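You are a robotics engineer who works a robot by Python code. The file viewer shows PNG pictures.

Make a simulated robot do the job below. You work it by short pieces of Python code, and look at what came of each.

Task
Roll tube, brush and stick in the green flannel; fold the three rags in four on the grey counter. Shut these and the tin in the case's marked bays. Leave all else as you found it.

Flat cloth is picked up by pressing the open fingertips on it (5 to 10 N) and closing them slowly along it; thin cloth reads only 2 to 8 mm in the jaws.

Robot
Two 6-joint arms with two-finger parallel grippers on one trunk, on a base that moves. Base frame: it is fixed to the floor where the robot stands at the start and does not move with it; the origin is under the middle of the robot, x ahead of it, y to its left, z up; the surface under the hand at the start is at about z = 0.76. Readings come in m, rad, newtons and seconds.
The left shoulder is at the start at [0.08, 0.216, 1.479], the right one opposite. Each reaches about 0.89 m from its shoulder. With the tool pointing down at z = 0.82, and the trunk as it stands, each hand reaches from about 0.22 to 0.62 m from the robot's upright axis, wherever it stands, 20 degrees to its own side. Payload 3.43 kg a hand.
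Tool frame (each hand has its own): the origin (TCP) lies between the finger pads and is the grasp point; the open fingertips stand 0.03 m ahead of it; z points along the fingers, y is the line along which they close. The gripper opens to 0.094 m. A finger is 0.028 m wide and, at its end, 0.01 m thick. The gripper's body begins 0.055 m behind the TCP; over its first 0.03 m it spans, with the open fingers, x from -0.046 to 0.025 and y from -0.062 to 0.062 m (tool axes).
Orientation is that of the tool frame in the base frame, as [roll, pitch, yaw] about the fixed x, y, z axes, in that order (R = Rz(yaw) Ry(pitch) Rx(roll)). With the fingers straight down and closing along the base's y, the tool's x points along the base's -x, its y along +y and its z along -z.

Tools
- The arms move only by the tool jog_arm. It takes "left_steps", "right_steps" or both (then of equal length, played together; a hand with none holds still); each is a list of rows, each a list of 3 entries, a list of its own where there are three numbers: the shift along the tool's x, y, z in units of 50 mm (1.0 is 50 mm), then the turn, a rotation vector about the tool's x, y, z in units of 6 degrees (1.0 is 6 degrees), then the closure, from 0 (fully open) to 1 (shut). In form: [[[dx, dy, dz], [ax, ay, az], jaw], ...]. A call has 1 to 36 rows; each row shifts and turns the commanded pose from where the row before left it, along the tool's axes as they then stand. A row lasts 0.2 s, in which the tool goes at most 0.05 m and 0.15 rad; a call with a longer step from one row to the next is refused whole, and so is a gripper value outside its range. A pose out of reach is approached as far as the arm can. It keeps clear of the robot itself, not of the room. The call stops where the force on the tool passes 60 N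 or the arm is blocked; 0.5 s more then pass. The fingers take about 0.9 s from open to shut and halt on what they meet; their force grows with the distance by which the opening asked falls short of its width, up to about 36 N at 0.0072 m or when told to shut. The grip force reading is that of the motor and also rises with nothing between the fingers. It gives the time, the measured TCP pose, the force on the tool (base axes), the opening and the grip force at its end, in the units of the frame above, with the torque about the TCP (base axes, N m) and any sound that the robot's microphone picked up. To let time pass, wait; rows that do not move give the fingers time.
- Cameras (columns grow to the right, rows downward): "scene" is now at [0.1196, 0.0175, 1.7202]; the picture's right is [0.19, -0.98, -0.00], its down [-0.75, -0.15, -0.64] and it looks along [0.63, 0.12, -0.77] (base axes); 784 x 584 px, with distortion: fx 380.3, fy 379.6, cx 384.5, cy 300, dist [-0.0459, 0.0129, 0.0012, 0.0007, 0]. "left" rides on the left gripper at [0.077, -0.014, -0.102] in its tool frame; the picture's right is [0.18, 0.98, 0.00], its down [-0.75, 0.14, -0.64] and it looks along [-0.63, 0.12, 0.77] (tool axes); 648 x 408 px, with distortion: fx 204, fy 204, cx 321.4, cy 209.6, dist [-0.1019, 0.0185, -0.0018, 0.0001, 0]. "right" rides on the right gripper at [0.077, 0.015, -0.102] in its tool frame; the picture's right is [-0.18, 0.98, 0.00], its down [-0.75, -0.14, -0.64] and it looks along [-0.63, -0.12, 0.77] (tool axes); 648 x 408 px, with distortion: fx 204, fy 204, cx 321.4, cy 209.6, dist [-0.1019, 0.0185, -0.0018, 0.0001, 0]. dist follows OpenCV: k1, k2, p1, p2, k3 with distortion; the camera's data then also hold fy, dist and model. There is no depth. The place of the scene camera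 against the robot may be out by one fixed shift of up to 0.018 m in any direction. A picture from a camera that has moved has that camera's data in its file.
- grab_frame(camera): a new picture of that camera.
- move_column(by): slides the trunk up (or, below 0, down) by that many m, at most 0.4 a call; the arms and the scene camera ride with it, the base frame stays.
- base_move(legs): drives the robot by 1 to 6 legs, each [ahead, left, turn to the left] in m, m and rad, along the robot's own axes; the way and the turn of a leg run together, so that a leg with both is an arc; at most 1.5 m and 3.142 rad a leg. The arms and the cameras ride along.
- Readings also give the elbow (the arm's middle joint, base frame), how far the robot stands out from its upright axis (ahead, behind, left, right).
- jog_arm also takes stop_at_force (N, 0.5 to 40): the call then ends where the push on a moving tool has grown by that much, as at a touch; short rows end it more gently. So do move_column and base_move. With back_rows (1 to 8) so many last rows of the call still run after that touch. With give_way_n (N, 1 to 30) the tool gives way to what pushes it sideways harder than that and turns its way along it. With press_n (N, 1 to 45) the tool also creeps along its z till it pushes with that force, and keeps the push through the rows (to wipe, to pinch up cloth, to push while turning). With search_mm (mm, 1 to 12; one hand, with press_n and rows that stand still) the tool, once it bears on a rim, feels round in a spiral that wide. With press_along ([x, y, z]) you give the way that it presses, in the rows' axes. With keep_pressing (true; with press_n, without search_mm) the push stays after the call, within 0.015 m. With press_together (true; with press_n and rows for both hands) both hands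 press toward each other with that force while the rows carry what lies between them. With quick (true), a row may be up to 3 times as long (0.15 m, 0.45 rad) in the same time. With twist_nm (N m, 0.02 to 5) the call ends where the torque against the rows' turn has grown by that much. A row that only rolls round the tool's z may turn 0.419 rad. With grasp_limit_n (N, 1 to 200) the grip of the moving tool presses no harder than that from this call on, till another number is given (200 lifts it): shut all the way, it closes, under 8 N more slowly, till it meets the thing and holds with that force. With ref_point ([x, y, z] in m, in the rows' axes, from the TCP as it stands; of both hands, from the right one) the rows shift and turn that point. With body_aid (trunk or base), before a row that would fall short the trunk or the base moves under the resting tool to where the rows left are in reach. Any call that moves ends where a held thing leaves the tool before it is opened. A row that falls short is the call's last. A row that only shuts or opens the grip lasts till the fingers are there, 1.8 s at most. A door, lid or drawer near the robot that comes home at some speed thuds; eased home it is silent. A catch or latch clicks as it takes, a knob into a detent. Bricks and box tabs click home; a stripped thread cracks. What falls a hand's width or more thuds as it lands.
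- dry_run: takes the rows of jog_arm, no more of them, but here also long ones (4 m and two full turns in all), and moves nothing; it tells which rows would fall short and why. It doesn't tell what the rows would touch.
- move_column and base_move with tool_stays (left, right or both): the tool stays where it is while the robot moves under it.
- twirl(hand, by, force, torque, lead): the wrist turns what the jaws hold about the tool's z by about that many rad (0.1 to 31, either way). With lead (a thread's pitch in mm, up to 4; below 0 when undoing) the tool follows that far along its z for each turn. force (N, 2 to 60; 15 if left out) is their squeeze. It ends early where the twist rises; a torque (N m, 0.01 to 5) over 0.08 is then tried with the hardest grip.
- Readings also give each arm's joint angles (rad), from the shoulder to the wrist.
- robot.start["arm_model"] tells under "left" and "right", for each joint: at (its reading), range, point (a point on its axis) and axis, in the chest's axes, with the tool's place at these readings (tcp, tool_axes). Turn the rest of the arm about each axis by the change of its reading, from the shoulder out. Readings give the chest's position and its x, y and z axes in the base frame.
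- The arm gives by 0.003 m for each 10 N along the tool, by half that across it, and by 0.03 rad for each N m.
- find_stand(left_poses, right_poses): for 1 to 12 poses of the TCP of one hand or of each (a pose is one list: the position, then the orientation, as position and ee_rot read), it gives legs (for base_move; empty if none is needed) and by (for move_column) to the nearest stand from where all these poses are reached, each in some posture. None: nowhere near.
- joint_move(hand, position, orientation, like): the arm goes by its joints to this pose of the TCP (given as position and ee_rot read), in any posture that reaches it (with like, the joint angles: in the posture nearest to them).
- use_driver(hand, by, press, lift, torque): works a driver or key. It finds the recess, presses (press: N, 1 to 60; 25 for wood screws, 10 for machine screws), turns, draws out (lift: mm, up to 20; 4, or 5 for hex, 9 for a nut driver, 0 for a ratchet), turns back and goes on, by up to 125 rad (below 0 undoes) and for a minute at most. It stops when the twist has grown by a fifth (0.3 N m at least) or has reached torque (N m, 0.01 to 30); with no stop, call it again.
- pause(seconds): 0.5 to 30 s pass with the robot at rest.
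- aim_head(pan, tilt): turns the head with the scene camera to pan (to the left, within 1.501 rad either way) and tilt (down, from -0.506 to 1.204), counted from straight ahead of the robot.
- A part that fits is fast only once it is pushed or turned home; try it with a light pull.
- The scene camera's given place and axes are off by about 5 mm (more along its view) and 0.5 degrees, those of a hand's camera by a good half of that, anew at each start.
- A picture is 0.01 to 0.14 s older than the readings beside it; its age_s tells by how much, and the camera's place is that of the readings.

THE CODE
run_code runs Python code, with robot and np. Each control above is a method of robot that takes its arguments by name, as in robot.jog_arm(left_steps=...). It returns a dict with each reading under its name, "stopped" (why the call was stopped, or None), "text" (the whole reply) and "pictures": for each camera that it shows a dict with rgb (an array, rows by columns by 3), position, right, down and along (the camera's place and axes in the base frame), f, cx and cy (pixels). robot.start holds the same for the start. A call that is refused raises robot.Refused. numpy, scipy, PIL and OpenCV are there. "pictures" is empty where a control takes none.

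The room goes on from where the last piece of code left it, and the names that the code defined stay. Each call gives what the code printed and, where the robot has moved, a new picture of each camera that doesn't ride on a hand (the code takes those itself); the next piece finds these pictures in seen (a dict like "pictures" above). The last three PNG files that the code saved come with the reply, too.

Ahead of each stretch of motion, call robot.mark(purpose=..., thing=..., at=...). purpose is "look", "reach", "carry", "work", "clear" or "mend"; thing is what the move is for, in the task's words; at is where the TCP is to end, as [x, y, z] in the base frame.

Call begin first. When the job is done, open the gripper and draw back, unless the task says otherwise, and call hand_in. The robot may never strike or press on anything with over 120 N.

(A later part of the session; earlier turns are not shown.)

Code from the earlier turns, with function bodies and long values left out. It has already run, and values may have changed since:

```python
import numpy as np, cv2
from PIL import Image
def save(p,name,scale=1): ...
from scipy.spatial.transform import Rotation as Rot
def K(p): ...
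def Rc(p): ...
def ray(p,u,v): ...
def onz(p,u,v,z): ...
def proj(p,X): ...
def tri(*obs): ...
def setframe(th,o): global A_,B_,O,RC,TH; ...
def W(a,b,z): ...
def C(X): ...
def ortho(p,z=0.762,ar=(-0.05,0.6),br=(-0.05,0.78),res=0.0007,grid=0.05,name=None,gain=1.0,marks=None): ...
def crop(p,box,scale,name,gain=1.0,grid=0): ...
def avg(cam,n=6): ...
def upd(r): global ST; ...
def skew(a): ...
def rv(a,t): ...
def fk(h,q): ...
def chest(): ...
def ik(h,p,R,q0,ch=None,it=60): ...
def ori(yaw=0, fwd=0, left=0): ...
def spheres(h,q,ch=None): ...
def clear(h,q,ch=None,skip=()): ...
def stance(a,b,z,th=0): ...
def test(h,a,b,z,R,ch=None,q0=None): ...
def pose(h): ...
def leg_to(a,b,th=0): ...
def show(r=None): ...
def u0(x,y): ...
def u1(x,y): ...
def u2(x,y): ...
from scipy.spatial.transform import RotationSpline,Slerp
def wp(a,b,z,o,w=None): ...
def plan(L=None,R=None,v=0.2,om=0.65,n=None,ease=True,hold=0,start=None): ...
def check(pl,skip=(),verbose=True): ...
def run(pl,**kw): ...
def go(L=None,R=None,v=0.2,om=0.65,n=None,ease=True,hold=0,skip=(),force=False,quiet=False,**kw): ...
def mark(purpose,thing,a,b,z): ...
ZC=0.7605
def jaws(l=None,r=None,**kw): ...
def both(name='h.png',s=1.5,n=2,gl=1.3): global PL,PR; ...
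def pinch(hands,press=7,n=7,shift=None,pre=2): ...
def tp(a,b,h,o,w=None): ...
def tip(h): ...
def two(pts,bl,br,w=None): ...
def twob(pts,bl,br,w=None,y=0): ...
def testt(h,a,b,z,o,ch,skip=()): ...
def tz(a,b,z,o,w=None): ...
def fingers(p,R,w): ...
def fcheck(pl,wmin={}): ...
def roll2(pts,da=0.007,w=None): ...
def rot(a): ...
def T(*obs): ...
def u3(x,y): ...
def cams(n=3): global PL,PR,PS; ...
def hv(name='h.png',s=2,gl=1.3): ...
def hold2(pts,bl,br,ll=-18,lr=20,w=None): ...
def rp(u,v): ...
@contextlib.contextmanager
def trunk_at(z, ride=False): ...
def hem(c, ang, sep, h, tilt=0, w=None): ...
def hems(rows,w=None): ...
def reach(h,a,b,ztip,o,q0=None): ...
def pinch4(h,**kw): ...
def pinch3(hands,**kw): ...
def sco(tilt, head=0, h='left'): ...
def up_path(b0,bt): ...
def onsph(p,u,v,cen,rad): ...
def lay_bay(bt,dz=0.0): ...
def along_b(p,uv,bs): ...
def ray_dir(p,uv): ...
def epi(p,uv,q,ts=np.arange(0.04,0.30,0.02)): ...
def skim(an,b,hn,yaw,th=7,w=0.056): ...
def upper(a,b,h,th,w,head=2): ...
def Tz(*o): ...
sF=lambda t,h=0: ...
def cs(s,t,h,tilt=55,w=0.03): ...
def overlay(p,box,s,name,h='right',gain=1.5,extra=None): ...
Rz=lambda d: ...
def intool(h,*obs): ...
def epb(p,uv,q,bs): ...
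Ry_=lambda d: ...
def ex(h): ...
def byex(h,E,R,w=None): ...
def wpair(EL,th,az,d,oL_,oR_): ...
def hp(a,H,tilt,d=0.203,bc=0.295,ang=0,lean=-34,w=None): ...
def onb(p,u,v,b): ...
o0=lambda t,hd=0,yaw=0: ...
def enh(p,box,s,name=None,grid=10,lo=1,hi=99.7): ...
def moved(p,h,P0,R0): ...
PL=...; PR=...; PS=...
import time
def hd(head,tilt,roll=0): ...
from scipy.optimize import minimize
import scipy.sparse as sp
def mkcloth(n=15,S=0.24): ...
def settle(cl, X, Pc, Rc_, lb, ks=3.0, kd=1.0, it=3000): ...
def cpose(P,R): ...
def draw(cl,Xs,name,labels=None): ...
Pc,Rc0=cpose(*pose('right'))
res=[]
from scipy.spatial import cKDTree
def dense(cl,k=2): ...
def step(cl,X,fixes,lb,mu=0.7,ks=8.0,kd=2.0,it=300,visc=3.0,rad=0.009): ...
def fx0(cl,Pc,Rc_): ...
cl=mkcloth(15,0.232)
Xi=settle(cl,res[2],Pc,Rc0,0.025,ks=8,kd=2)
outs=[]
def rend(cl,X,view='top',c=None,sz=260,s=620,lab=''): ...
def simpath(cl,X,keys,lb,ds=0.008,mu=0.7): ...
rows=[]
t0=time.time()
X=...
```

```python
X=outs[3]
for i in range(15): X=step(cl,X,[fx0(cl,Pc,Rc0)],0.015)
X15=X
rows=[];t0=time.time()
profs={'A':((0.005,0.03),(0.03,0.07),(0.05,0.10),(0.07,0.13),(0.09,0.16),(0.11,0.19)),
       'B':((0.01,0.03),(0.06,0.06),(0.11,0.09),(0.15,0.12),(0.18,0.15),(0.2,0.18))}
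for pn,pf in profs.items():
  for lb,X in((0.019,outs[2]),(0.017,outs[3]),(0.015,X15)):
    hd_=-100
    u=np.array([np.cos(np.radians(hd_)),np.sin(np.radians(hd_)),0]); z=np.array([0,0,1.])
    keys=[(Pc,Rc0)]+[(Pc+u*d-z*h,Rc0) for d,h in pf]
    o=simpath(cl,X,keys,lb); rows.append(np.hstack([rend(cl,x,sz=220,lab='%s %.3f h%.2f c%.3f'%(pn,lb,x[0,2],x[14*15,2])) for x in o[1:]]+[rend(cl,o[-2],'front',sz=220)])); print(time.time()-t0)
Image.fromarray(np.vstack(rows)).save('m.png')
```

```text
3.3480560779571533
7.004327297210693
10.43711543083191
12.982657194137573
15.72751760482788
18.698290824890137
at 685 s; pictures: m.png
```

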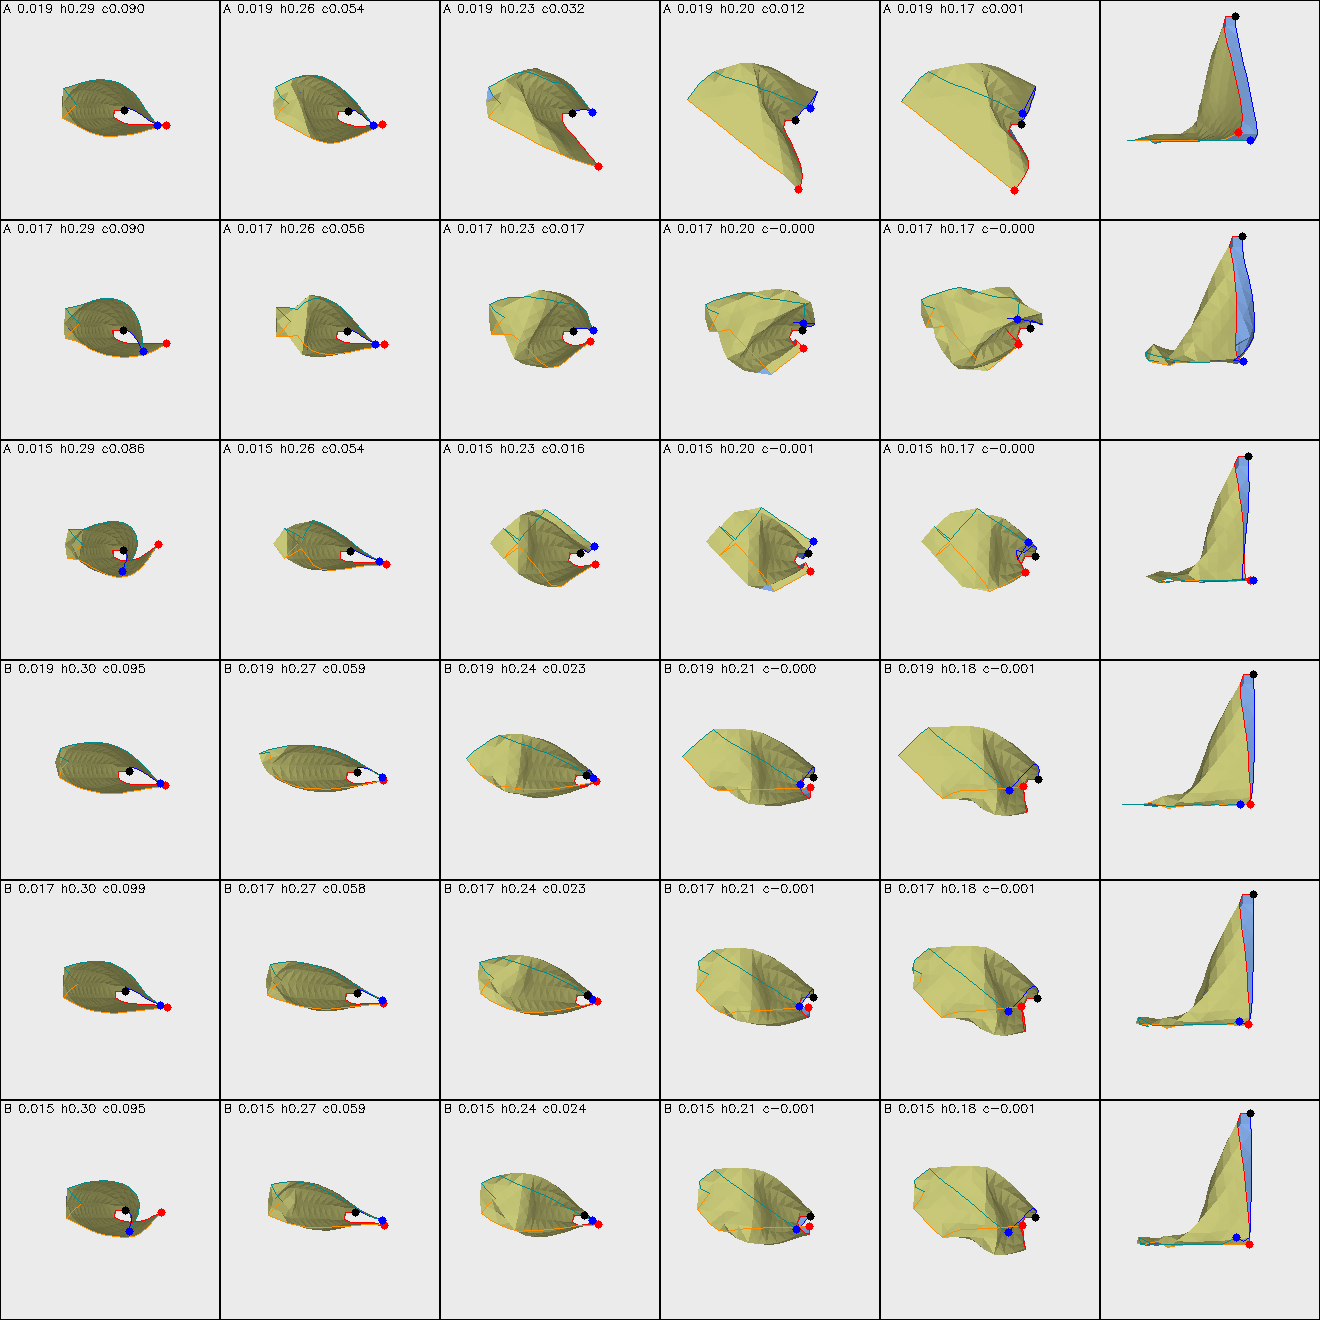

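```python
rows=[];t0=time.time()
pf=((0.005,0.03),(0.035,0.07),(0.06,0.10),(0.08,0.13),(0.10,0.16),(0.13,0.2))
for hd_ in(-190,-150,-55,-10):
  r=[]
  for lb,X in((0.019,outs[2]),(0.016,outs[3])):
    u=np.array([np.cos(np.radians(hd_)),np.sin(np.radians(hd_)),0]); z=np.array([0,0,1.])
    keys=[(Pc,Rc0)]+[(Pc+u*d-z*h,Rc0) for d,h in pf]
    o=simpath(cl,X,keys,lb); r+=[rend(cl,x,sz=220,lab='%d %.3f h%.2f c%.3f'%(hd_,lb,x[0,2],x[14*15,2])) for x in (o[2],o[3],o[5])]
  rows.append(np.hstack(r))
print(time.time()-t0)
Image.fromarray(np.vstack(rows)).save('m.png')
```

```text
29.085949897766113
at 685 s; pictures: m.png
```

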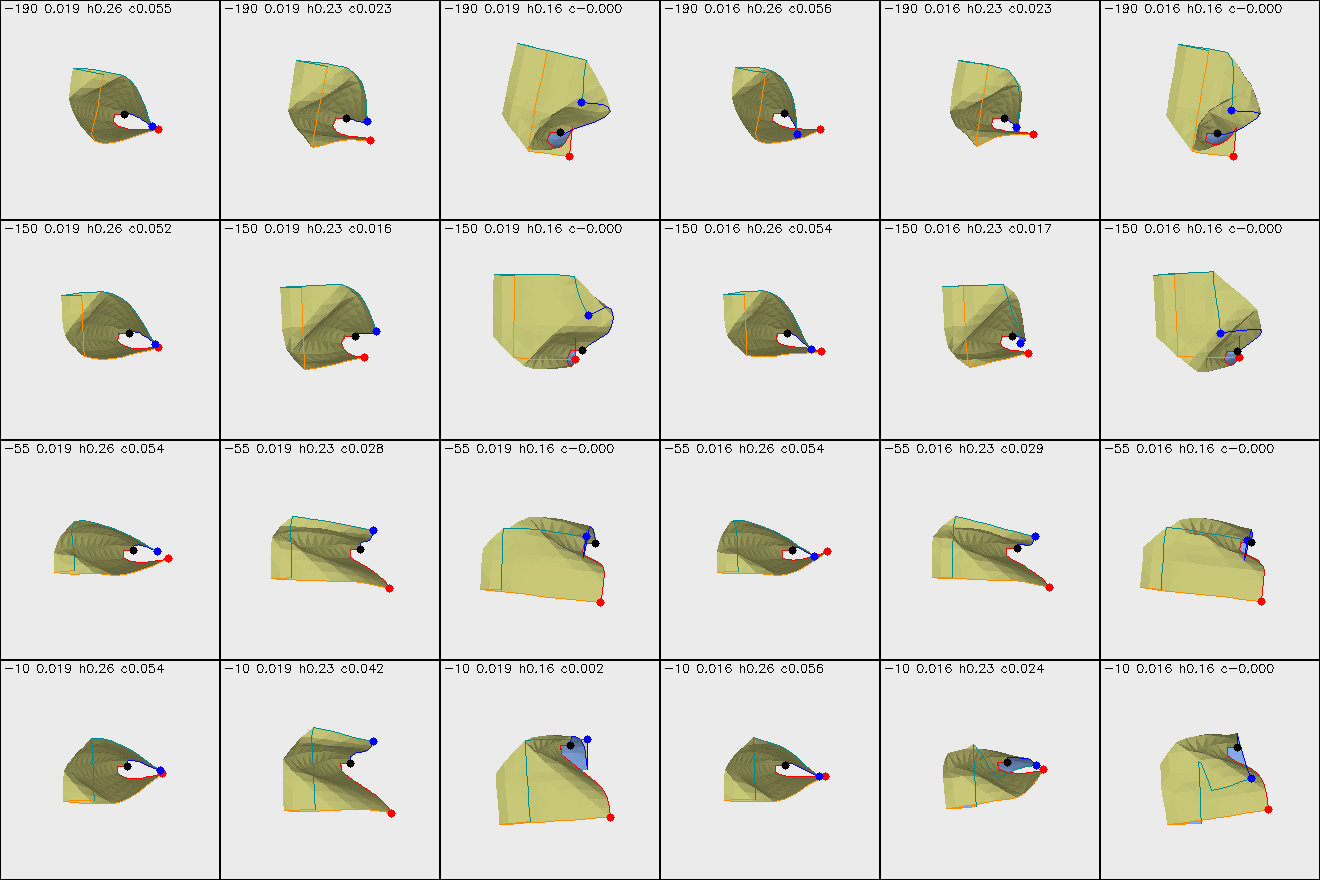

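```python
mark('mend','white rag',0.14,0.30,ZC+0.365)
pl=plan(L=[tp(0.05,0.43,0.14,hd(-75,62),0.04),tp(0.02,0.44,0.11,hd(-55,50),0.04)],R=[byex('right',[0.12,0.27,0.357],ori(-115,22,0)),byex('right',[0.15,0.305,0.352],ori(-140,20,0))],v=0.1,om=0.45,hold=2)
print(check(pl), robot.dry_run(left_steps=pl['left']['rows'],right_steps=pl['right']['rows'])['text'][:300])
```

```text
left rows 13 ikerr 0.0000@9 clear (0.001, 'fore-handle', 6) dq 0.09 qend [ 0.32 -0.42  1.67  0.94 -1.15 -1.65]
right rows 13 ikerr 0.0000@1 clear (0.046, 'cam-cfront', 11) dq 0.10 qend [-0.55  0.16  2.06 -0.19 -1.91  2.91]
arm-arm (0.245, 'body', 'body', 11)
False every row is in reach
at 685 s; pictures: scene
```

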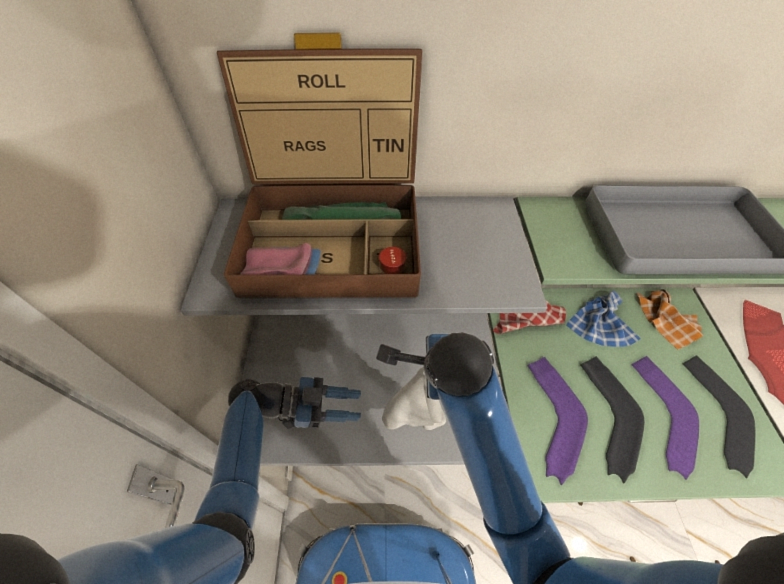

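```python
pl=plan(L=[tp(0.05,0.395,0.135,hd(-68,58),0.04),tp(0.012,0.405,0.10,hd(-42,47),0.04)],R=[byex('right',[0.12,0.265,0.357],ori(-115,22,0)),byex('right',[0.15,0.295,0.352],ori(-140,20,0))],v=0.1,om=0.45,hold=2)
ok=check(pl); tx=robot.dry_run(left_steps=pl['left']['rows'],right_steps=pl['right']['rows'])['text'][:300]; print(ok,tx)
if ok and 'every row' in tx:
    run(pl); show(); time.sleep(2); cams(4)
    hv('h.png',2,1.0); enh(PS,(290,310,470,470),6,'s.png')
```

```text
left rows 14 ikerr 0.0001@10 clear (0.032, 'fore-handle', 3) dq 0.12 qend [-0.09 -0.52  1.72  0.8  -0.65 -1.16]
right rows 14 ikerr 0.0001@11 clear (0.046, 'cam-cfront', 12) dq 0.09 qend [-0.53  0.14  2.07 -0.19 -1.91  2.89]
arm-arm (0.231, 'body', 'body', 7)
True every row is in reach
t=687.9 stopped=None
 left C=[-0.0042  0.4206  0.881 ] w=0.0387 gf=0.1 F=[ 1.9 -0.5  4. ]
 right C=[0.1365 0.2862 1.1183] w=0.0018 gf=35.9 F=[-1.4  2.1 -2.6]
 chest [-0.327  0.316  1.503]
 left joints allow a turn about the tool's z of: [1.745, -4.189]
 right joints allow a turn about the tool's z of: [0.0, -5.76]
at 690 s; pictures: scene, h.png, s.png
```

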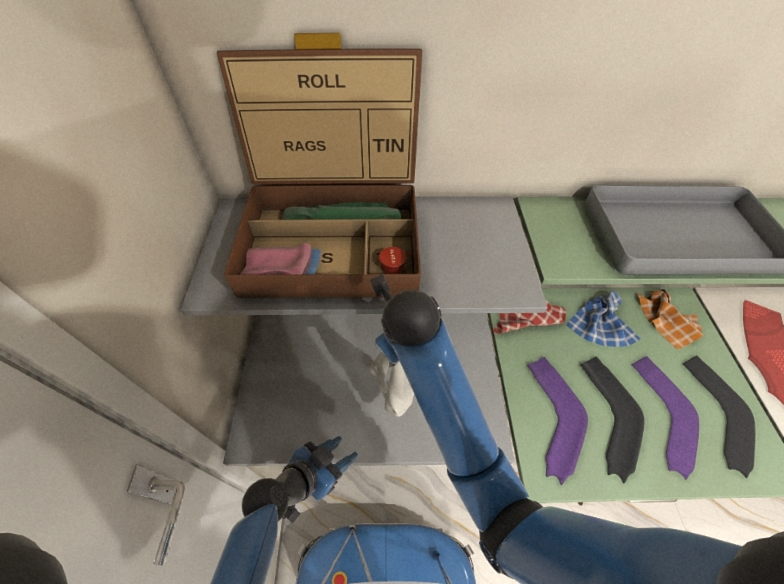

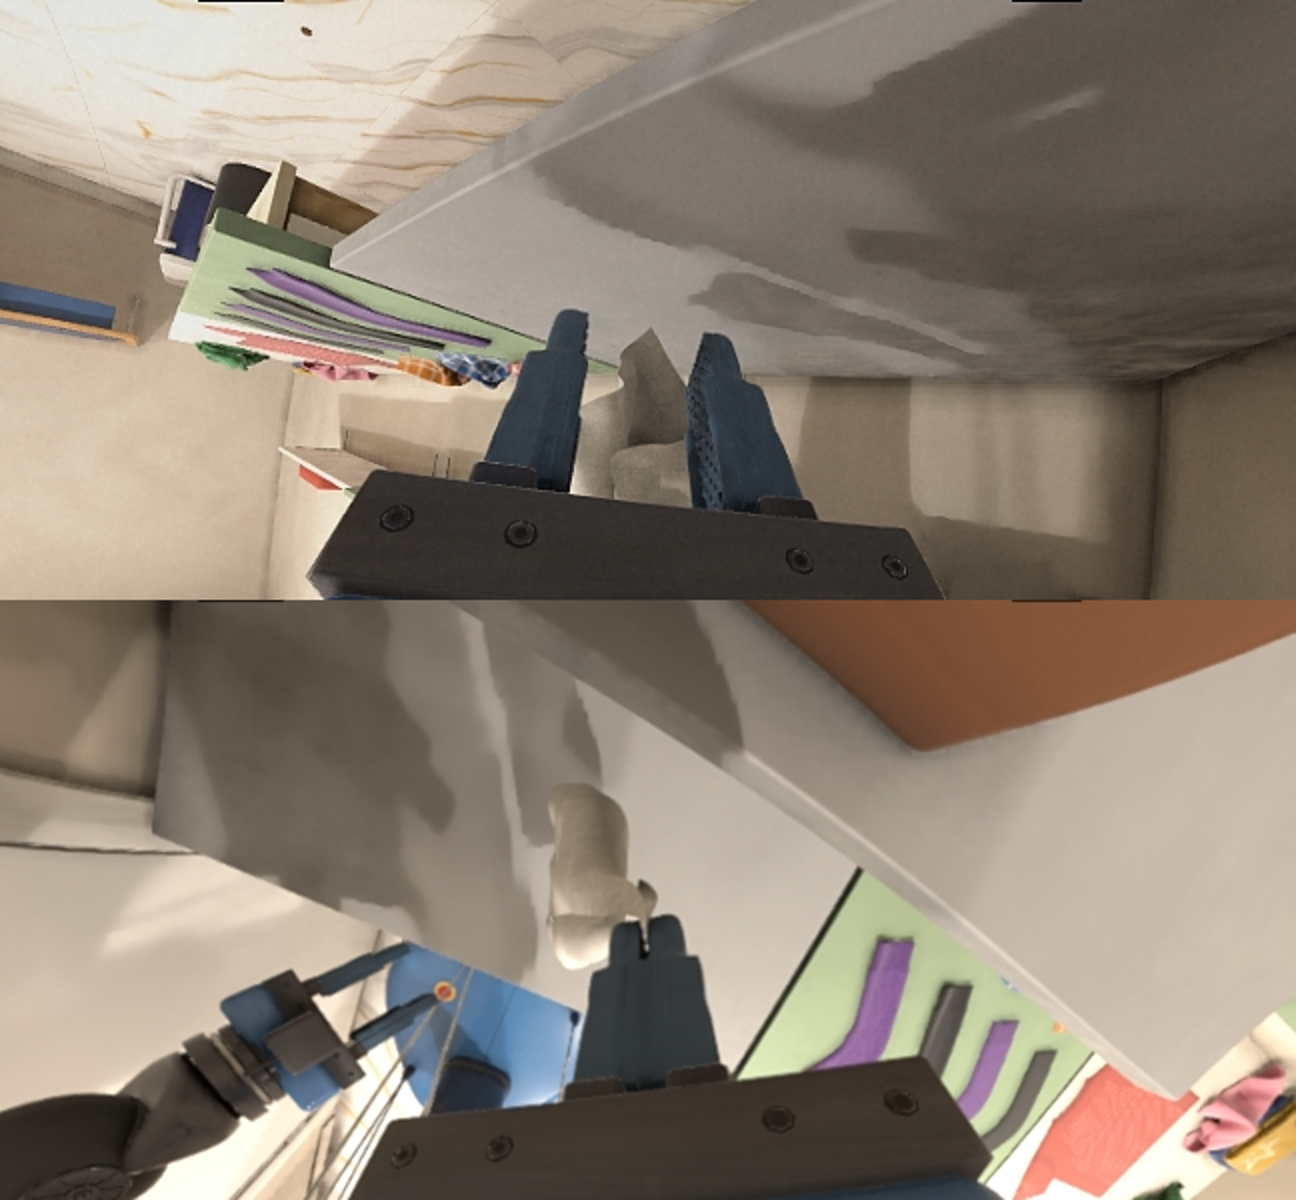

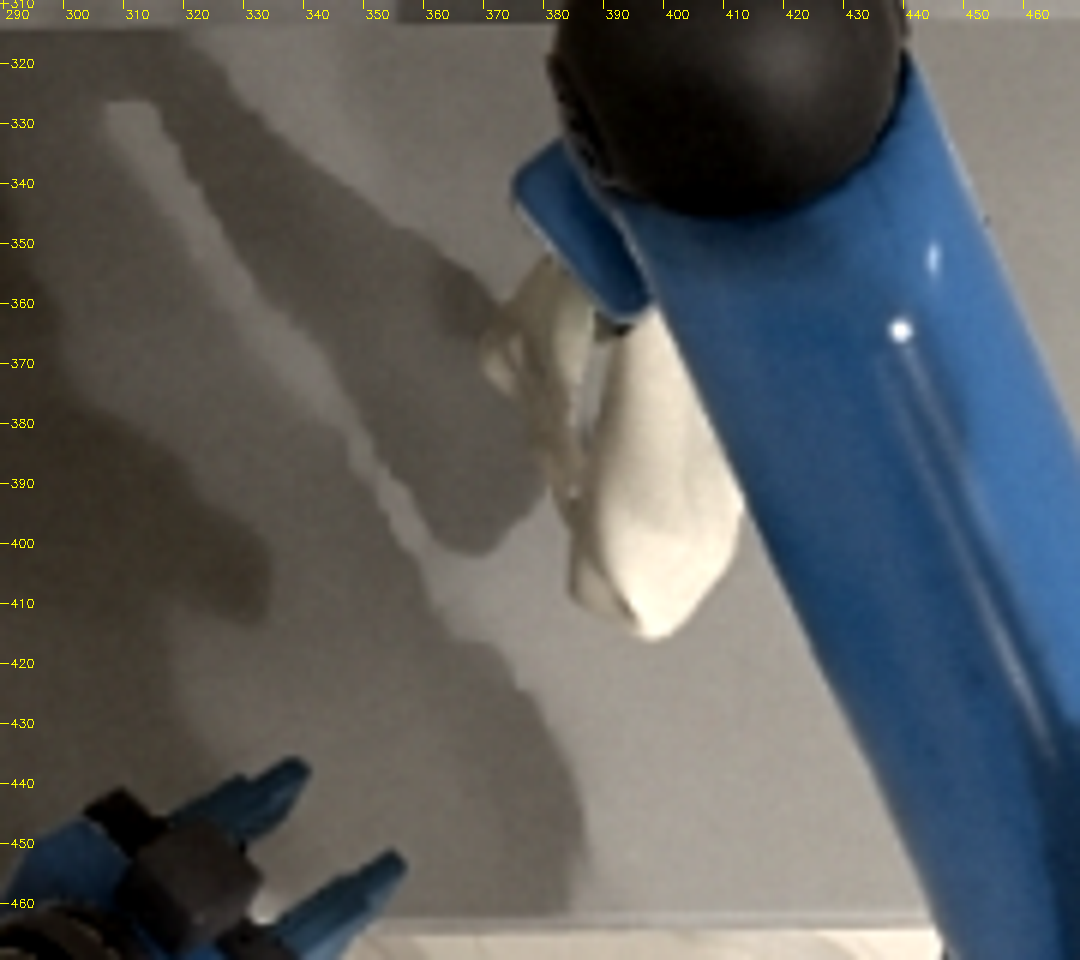

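```python
enh(PL,(275,150,365,260),9,'l.png'); enh(PR,(255,80,345,200),8,'r.png'); enh(PS,(355,340,425,425),11,'s.png')
```

```text
at 690 s; pictures: l.png, r.png, s.png
```

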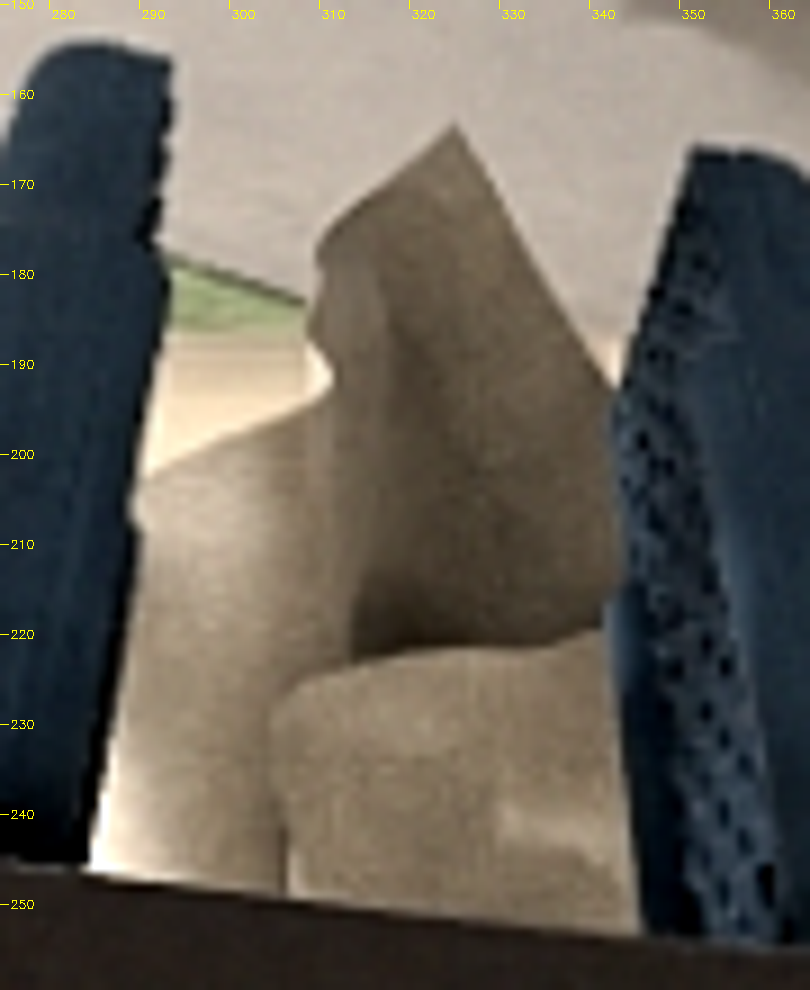

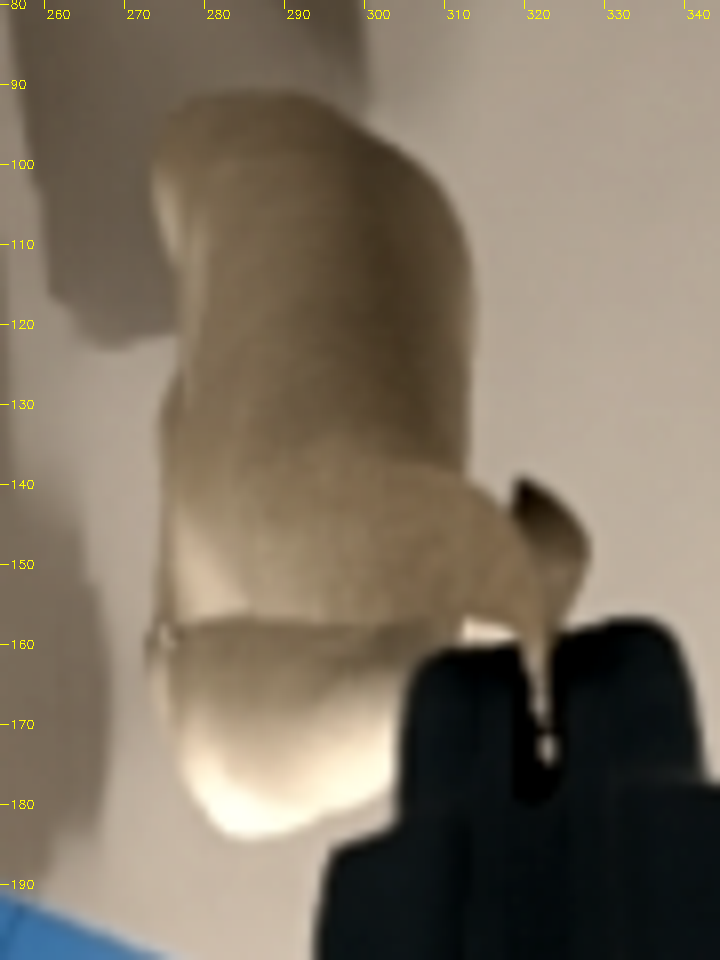

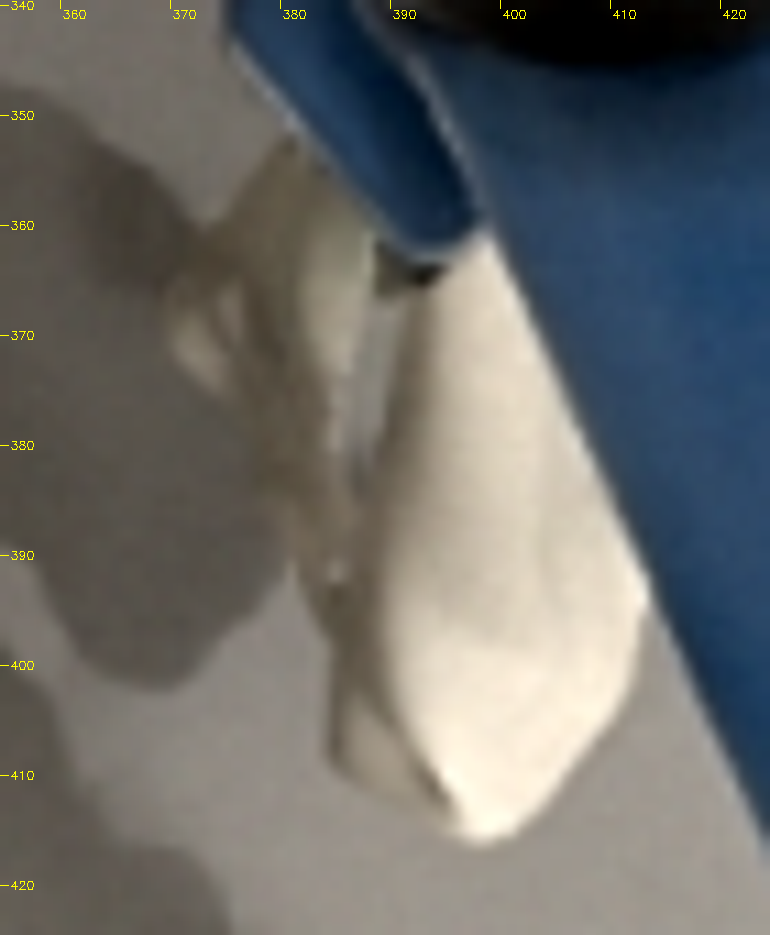

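```python
print('corner1',T((PL,305,227),(PR,275,159),(PS,385,392)))
print('low',T((PL,325,163),(PS,385,405)), T((PL,325,163),(PR,275,135)))
for uv in((325,163),(310,177),(311,192),(289,203),(342,219),(343,194),(320,221)):
    o,d=ray(PL,*uv); print(uv)
    for t in(0.26,0.29,0.32,0.35,0.38):
        X=o+d/np.linalg.norm(d)*t; print('   ',(C(X)-[0,0,ZC]).round(3),'r %.3f'%np.linalg.norm(X-pose('right')[0]-pose('right')[1]@[-0.006,0,0.011]),proj(PR,X)[0].round(0),proj(PS,X)[0].round(0))
print('tipA',T((PR,285,184),(PS,398,416)))
```

```text
corner1 (array([0.118, 0.315, 0.145]), [0.0039, 0.0023, 0.0037])
low (array([0.129, 0.318, 0.046]), [0.0031, 0.0031]) (array([0.139, 0.326, 0.046]), [0.0093, 0.0093])
(325, 163)
    [0.094 0.348 0.06 ] r 0.296 [257. 156.] [372. 416.]
    [0.117 0.331 0.052] r 0.298 [270. 149.] [379. 408.]
    [0.14  0.314 0.044] r 0.304 [283. 142.] [386. 400.]
    [0.163 0.297 0.035] r 0.312 [296. 135.] [392. 393.]
    [0.187 0.28  0.027] r 0.323 [308. 128.] [399. 386.]
(310, 177)
    [0.087 0.332 0.08 ] r 0.275 [263. 164.] [378. 416.]
    [0.11  0.313 0.073] r 0.275 [277. 157.] [386. 408.]
    [0.133 0.294 0.067] r 0.279 [291. 151.] [394. 400.]
    [0.155 0.276 0.061] r 0.286 [304. 144.] [401. 392.]
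    [0.178 0.257 0.055] r 0.295 [317. 138.] [408. 385.]
(311, 192)
    [0.092 0.333 0.098] r 0.257 [262. 163.] [378. 411.]
    [0.115 0.314 0.094] r 0.255 [277. 156.] [386. 403.]
    [0.139 0.296 0.09 ] r 0.257 [292. 149.] [393. 394.]
    [0.162 0.277 0.086] r 0.262 [306. 142.] [401. 386.]
    [0.185 0.258 0.082] r 0.270 [321. 135.] [408. 378.]
(289, 203)
    [0.077 0.313 0.116] r 0.240 [269. 178.] [386. 416.]
    [0.098 0.292 0.114] r 0.236 [285. 172.] [395. 407.]
    [0.119 0.271 0.111] r 0.235 [300. 166.] [404. 398.]
    [0.141 0.25  0.109] r 0.239 [316. 161.] [413. 390.]
    [0.162 0.229 0.107] r 0.246 [331. 155.] [421. 382.]
(342, 219)
    [0.119 0.368 0.127] r 0.236 [247. 142.] [363. 396.]
    [0.145 0.353 0.126] r 0.231 [262. 131.] [369. 386.]
    [0.171 0.338 0.125] r 0.231 [277. 120.] [376. 376.]
    [0.197 0.324 0.124] r 0.234 [293. 109.] [382. 366.]
    [0.223 0.309 0.123] r 0.240 [308.  98.] [388. 357.]
(343, 194)
    [0.115 0.367 0.095] r 0.265 [249. 143.] [364. 403.]
    [0.141 0.352 0.091] r 0.265 [263. 133.] [370. 393.]
    [0.166 0.337 0.086] r 0.267 [277. 123.] [376. 384.]
    [0.192 0.322 0.082] r 0.273 [291. 114.] [382. 375.]
    [0.218 0.307 0.078] r 0.282 [305. 105.] [388. 367.]
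(320, 221)
    [0.104 0.345 0.133] r 0.224 [256. 157.] [372. 401.]
    [0.129 0.327 0.133] r 0.218 [272. 148.] [380. 391.]
    [0.153 0.31  0.133] r 0.216 [289. 139.] [388. 381.]
    [0.178 0.292 0.133] r 0.218 [305. 130.] [395. 372.]
    [0.202 0.275 0.133] r 0.223 [322. 121.] [402. 363.]
tipA (array([0.078, 0.284, 0.111]), [0.002, 0.002])
at 690 s; pictures: none, as the robot has not moved
```

```python
Pc,Rc0=cpose(*pose('right')); apex=Pc+Rc0@[-0.006,0,0.011]; print(apex)
from scipy.interpolate import splprep,splev
pts=np.array([(0.118,0.320),(0.145,0.333),(0.172,0.339),(0.2,0.325),(0.195,0.298),(0.16,0.295),(0.125,0.303),(0.095,0.298),(0.08,0.28),(0.09,0.255),(0.115,0.24)])
tck,_=splprep(pts.T,s=0); cu=np.array(splev(np.linspace(0,1,300),tck)).T; sl_=np.r_[0,np.cumsum(np.linalg.norm(np.diff(cu,axis=0),axis=1))]; print(sl_[-1],0.225*np.pi/2)
uv=cl['uv']; r=np.linalg.norm(uv,axis=1); th=np.arctan2(uv[:,1],uv[:,0]+1e-9)/(np.pi/2)
xy=np.c_[np.interp(th*sl_[-1],sl_,cu[:,0]),np.interp(th*sl_[-1],sl_,cu[:,1])]-apex[:2]
dirs=np.c_[xy,-np.sqrt(0.225**2-(xy**2).sum(1))]/0.225
X0=apex+dirs*r[:,None]
S0={}
for lb in(0.013,0.015,0.018):
    X=X0
    for i in range(25): X=step(cl,X,[fx0(cl,Pc,Rc0)],lb,visc=30 if i<8 else 3)
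    S0[lb]=X; G=X.reshape(15,15,3); print(lb,G[-1,0].round(3),G[0,-1].round(3),G[-1,-1].round(3))
draw(cl,[X0]+list(S0.values()),'m.png',['init']+list(S0))
```

```text
[0.13595139 0.28228687 0.34590986]
0.3048376491069857 0.3534291735288517
0.013 [0.138 0.203 0.151] [0.144 0.21  0.129] [0.156 0.335 0.013]
0.015 [0.125 0.199 0.153] [0.129 0.212 0.13 ] [0.153 0.336 0.013]
0.018 [0.138 0.204 0.151] [0.116 0.241 0.124] [0.152 0.334 0.013]
at 690 s; pictures: m.png
```

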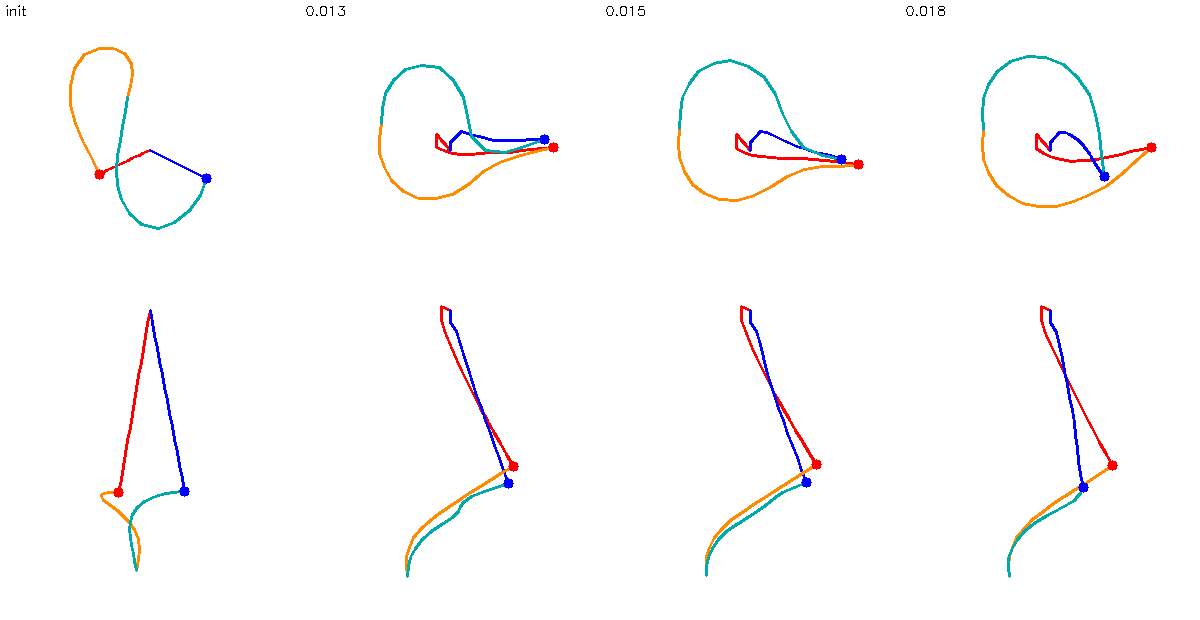

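```python
for (a,b,h,head,tl) in((0.125,0.315,0.155,10,50),(0.125,0.315,0.155,10,60),(0.125,0.315,0.155,25,60),(0.125,0.315,0.155,25,70),(0.12,0.385,0.07,10,55),(0.12,0.385,0.07,25,55)):
    R1=hd(head,tl); z=RC.T@R1[:,2]
    pl=plan(L=[tp(0.03,b+0.03,h-0.02,hd(-15,43)),tp(a-0.05*z[0],b-0.05*z[1],h+0.01,hd(head,tl-3)),tp(a,b,h,R1)])
    print(a,b,head,tl,end=' ');check(pl); print(robot.dry_run(left_steps=pl['left']['rows'])['text'][:150])
```

```text
0.125 0.315 10 50 left rows 10 ikerr 0.0001@3 clear (0.031, 'upper-lwall', 4) dq 0.75 qend [-0.91 -0.09  1.55 -0.85 -1.12  1.33]
arm-arm (0.054, 'fore', 'fore', 8)
every row is in reach
0.125 0.315 10 60 left rows 10 ikerr 0.0001@6 clear (0.031, 'upper-lwall', 3) dq 0.80 qend [-0.97 -0.09  1.44 -1.09 -1.09  1.56]
arm-arm (0.064, 'fore', 'upper', 8)
every row is in reach
0.125 0.315 25 60 left rows 12 ikerr 0.0000@7 clear (0.032, 'upper-lwall', 3) dq 0.78 qend [-1.02  0.06  1.28 -1.08 -1.35  1.72]
arm-arm (0.035, 'fore', 'upper', 9)
left hand would fall short: row 7, 8, 9, 10 (row 7: the arm would meet the robot's body; short by 0.006 m and 0.052 rad; the last pose is in reach wit
0.125 0.315 25 70 left rows 13 ikerr 0.0001@7 clear (0.032, 'upper-lwall', 4) dq 0.76 qend [-1.06  0.1   1.1  -1.27 -1.38  1.9 ]
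arm-arm (0.045, 'fore', 'upper', 10)
left hand would fall short: row 7, 8, 9, 10, 11 (row 7: the arm would meet the robot's body; short by 0.009 m and 0.07 rad; no clear posture reaches t
0.12 0.385 10 55 left rows 10 ikerr 0.0001@1 clear (0.054, 'upper-lwall', 5) dq 0.63 qend [-0.79 -0.14  1.25 -1.14 -0.83  1.66]
arm-arm (0.162, 'fore', 'upper', 8)
every row is in reach
0.12 0.385 25 55 left rows 12 ikerr 0.0001@1 clear (0.053, 'upper-lwall', 6) dq 0.63 qend [-0.87 -0.01  1.12 -1.09 -1.1   1.83]
arm-arm (0.129, 'fore', 'upper', 10)
every row is in reach
at 690 s; pictures: scene
```

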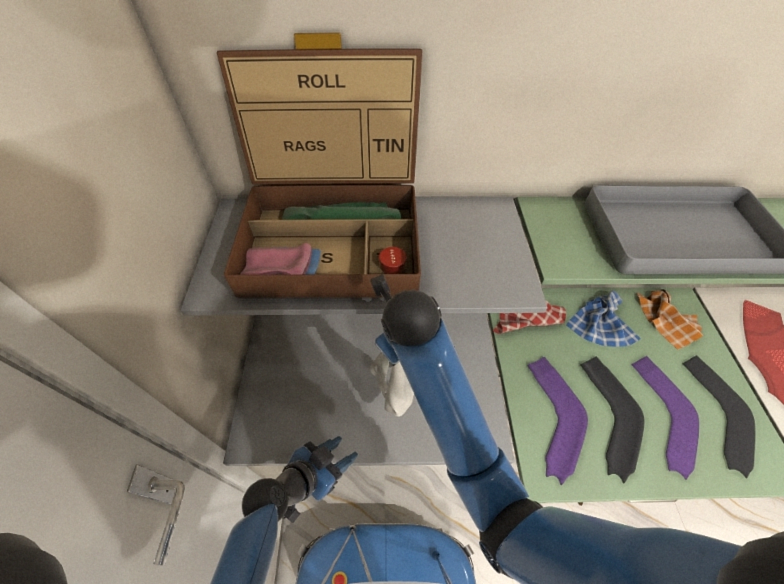

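```python
mark('mend','white rag',0.12,0.355,ZC+0.285)
pl=plan(L=[tp(0.008,0.41,0.095,hd(-34,44),0.04),tp(0.005,0.412,0.088,hd(-22,43),0.04),tp(0.003,0.415,0.08,hd(-10,43),0.04)],R=[byex('right',[0.144,0.292,0.322],ori(-140,20,0)),byex('right',[0.138,0.315,0.295],ori(-139,19,0)),byex('right',[0.132,0.365,0.275],ori(-137,18,0))],v=0.06,om=0.3,hold=2)
ok=check(pl); tx=robot.dry_run(left_steps=pl['left']['rows'],right_steps=pl['right']['rows'])['text'][:300]; print(ok,tx)
if ok and 'every row' in tx:
    run(pl); show(); time.sleep(1); cams(4)
    enh(PL,(250,110,400,260),6,'l.png'); enh(PR,(230,70,370,220),6,'r.png'); enh(PS,(290,320,420,470),7,'s.png')
```

```text
left rows 14 ikerr 0.0001@2 clear (0.02, 'upper-lwall', 12) dq 0.31 qend [-0.76 -0.52  1.69 -0.7  -0.63  1.05]
right rows 14 ikerr 0.0083@12 clear (0.035, 'cam-shelf', 11) dq 0.04 qend [-0.7   0.14  1.82 -0.2  -1.72  3.  ]
arm-arm (0.146, 'body', 'body', 12)
False right hand would fall short: row 11 (row 11: joint 6 at its end (1 is at the shoulder); short by 0.009 m and 0.0 rad; the last pose is in reach with the trunk moved by -0.05 m; with body_aid the robot looks for a place from which the rows are in reach)
at 690 s; pictures: scene
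```

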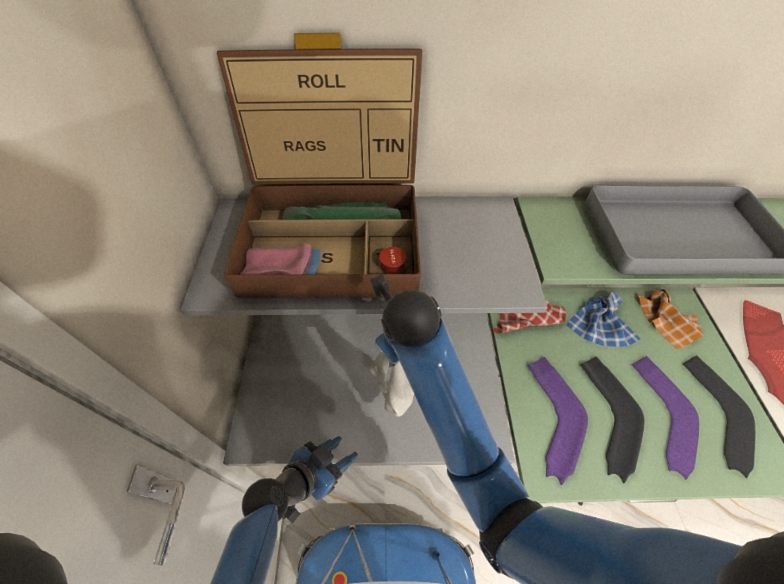

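```python
pl=plan(L=[tp(0.012,0.412,0.092,hd(-34,44),0.04),tp(0.013,0.416,0.084,hd(-24,42),0.04),tp(0.015,0.42,0.075,hd(-14,42),0.04)],R=[byex('right',[0.144,0.292,0.322],ori(-139,20,0)),byex('right',[0.139,0.315,0.295],ori(-137,19,0)),byex('right',[0.135,0.362,0.275],ori(-133,18,0))],v=0.06,om=0.3,hold=2)
ok=check(pl); tx=robot.dry_run(left_steps=pl['left']['rows'],right_steps=pl['right']['rows'])['text'][:300]; print(ok,tx)
if ok and 'every row' in tx:
    run(pl); show(); time.sleep(1); cams(4)
    enh(PL,(250,110,400,260),6,'l.png'); enh(PR,(230,70,370,220),6,'r.png'); enh(PS,(290,320,420,470),7,'s.png')
```

```text
left rows 13 ikerr 0.0001@7 clear (0.042, 'upper-lwall', 11) dq 0.26 qend [-0.59 -0.51  1.68 -0.48 -0.52  0.69]
right rows 13 ikerr 0.0001@1 clear (0.033, 'cam-shelf', 11) dq 0.04 qend [-0.68  0.14  1.82 -0.2  -1.71  2.95]
arm-arm (0.145, 'body', 'body', 11)
True every row is in reach
t=692.8 stopped=None
 left C=[-0.0051  0.4242  0.8575] w=0.0387 gf=0.1 F=[-2.8 -0.6  3.3]
 right C=[0.1235 0.3519 1.0421] w=0.0018 gf=36.0 F=[ 0.1 -0.1 -1.3]
 chest [-0.327  0.316  1.503]
 left joints allow a turn about the tool's z of: [3.665, -2.269]
 right joints allow a turn about the tool's z of: [0.0, -5.934]
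at 694 s; pictures: scene, l.png, r.png, s.png
```

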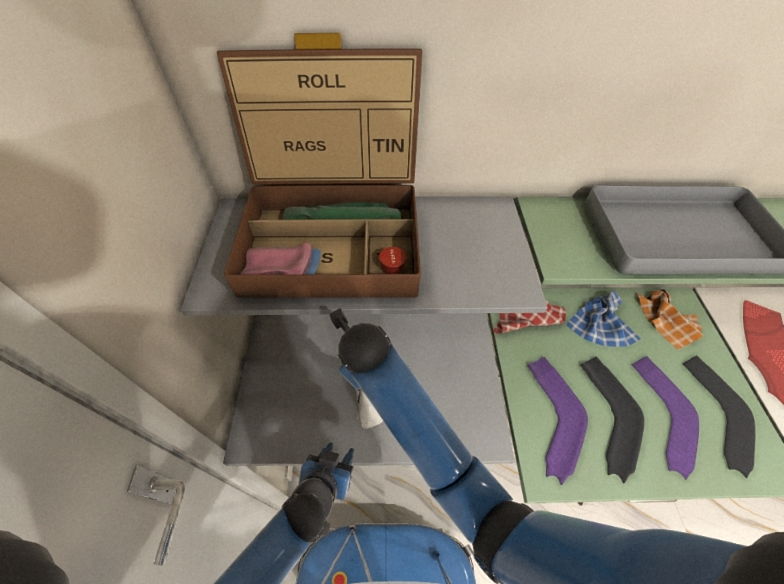

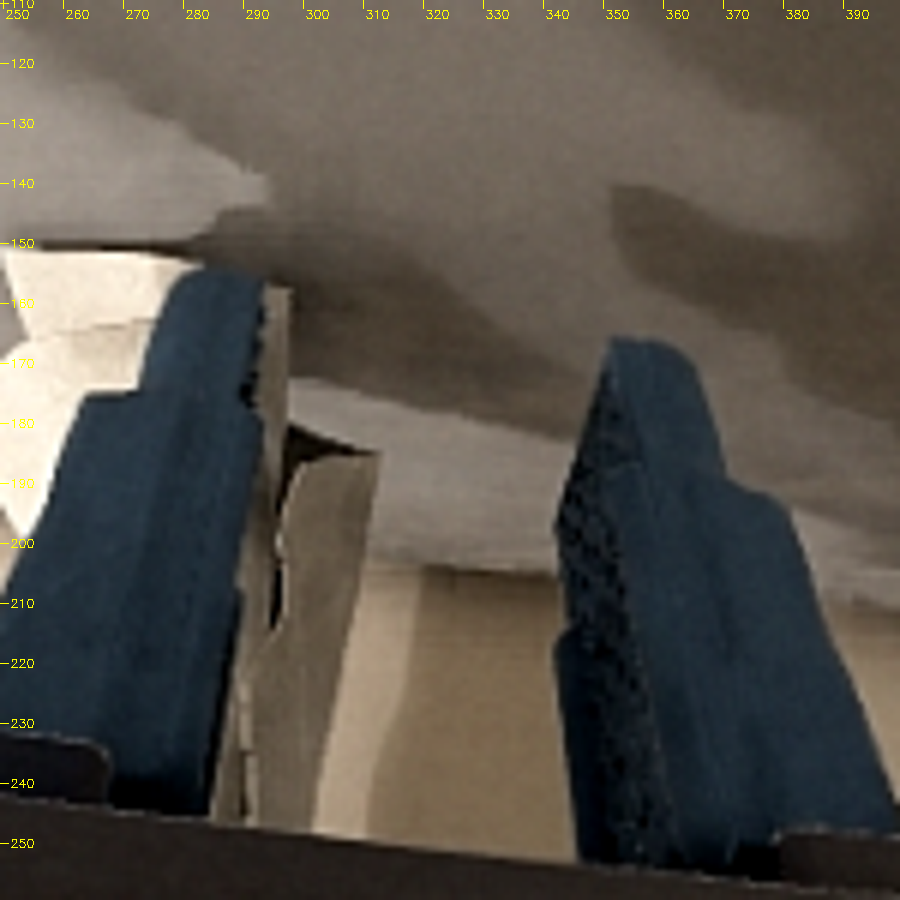

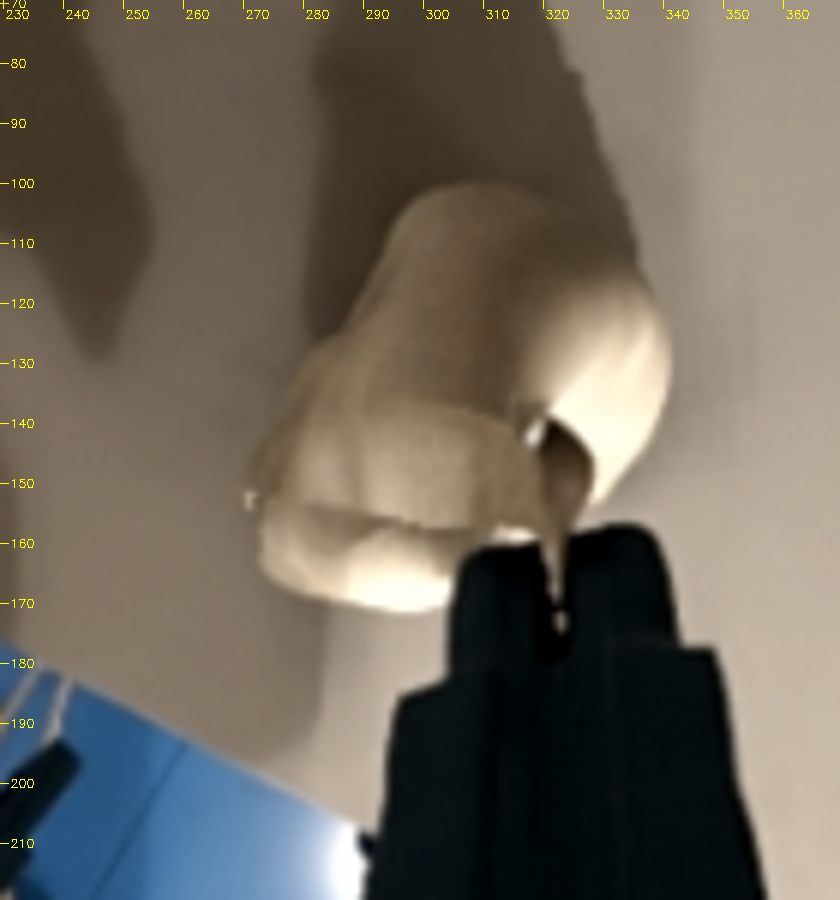

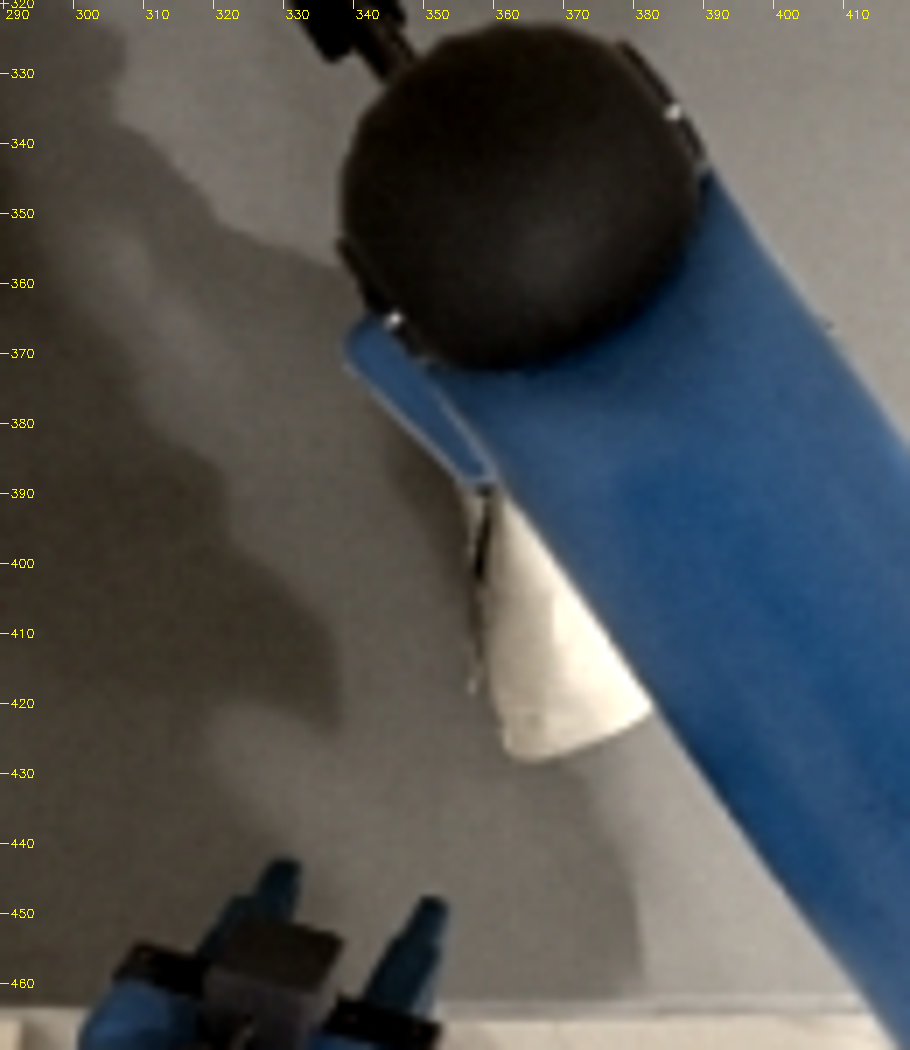

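```python
cams(8)
print('corner',T((PR,271,153),(PS,357,418)))
for uv in((296,200),(299,187),(295,214),(289,222)): print(uv,T((PR,271,153),(PS,357,418),(PL,*uv)))
print('lobe',T((PR,274,164),(PS,362,427)), T((PR,274,164),(PS,362,427),(PL,297,158)))
enh(PL,(275,150,325,255),10,'l.png',grid=5,hi=90); enh(PR,(260,120,320,180),14,'r.png',grid=5); enh(PS,(345,380,390,435),16,'s.png',grid=5,hi=85)
```

```text
corner (array([0.093, 0.384, 0.048]), [0.0012, 0.0012])
(296, 200) (array([0.092, 0.383, 0.076]), [0.0067, 0.0075, 0.0036])
(299, 187) (array([0.093, 0.384, 0.062]), [0.0034, 0.004, 0.0018])
(295, 214) (array([0.091, 0.383, 0.09 ]), [0.0099, 0.0112, 0.0053])
(289, 222) (array([0.09 , 0.382, 0.099]), [0.0129, 0.0128, 0.0068])
lobe (array([0.076, 0.37 , 0.032]), [0.0024, 0.0024]) (array([0.077, 0.374, 0.034]), [0.0054, 0.0023, 0.0066])
at 694 s; pictures: l.png, r.png, s.png
```

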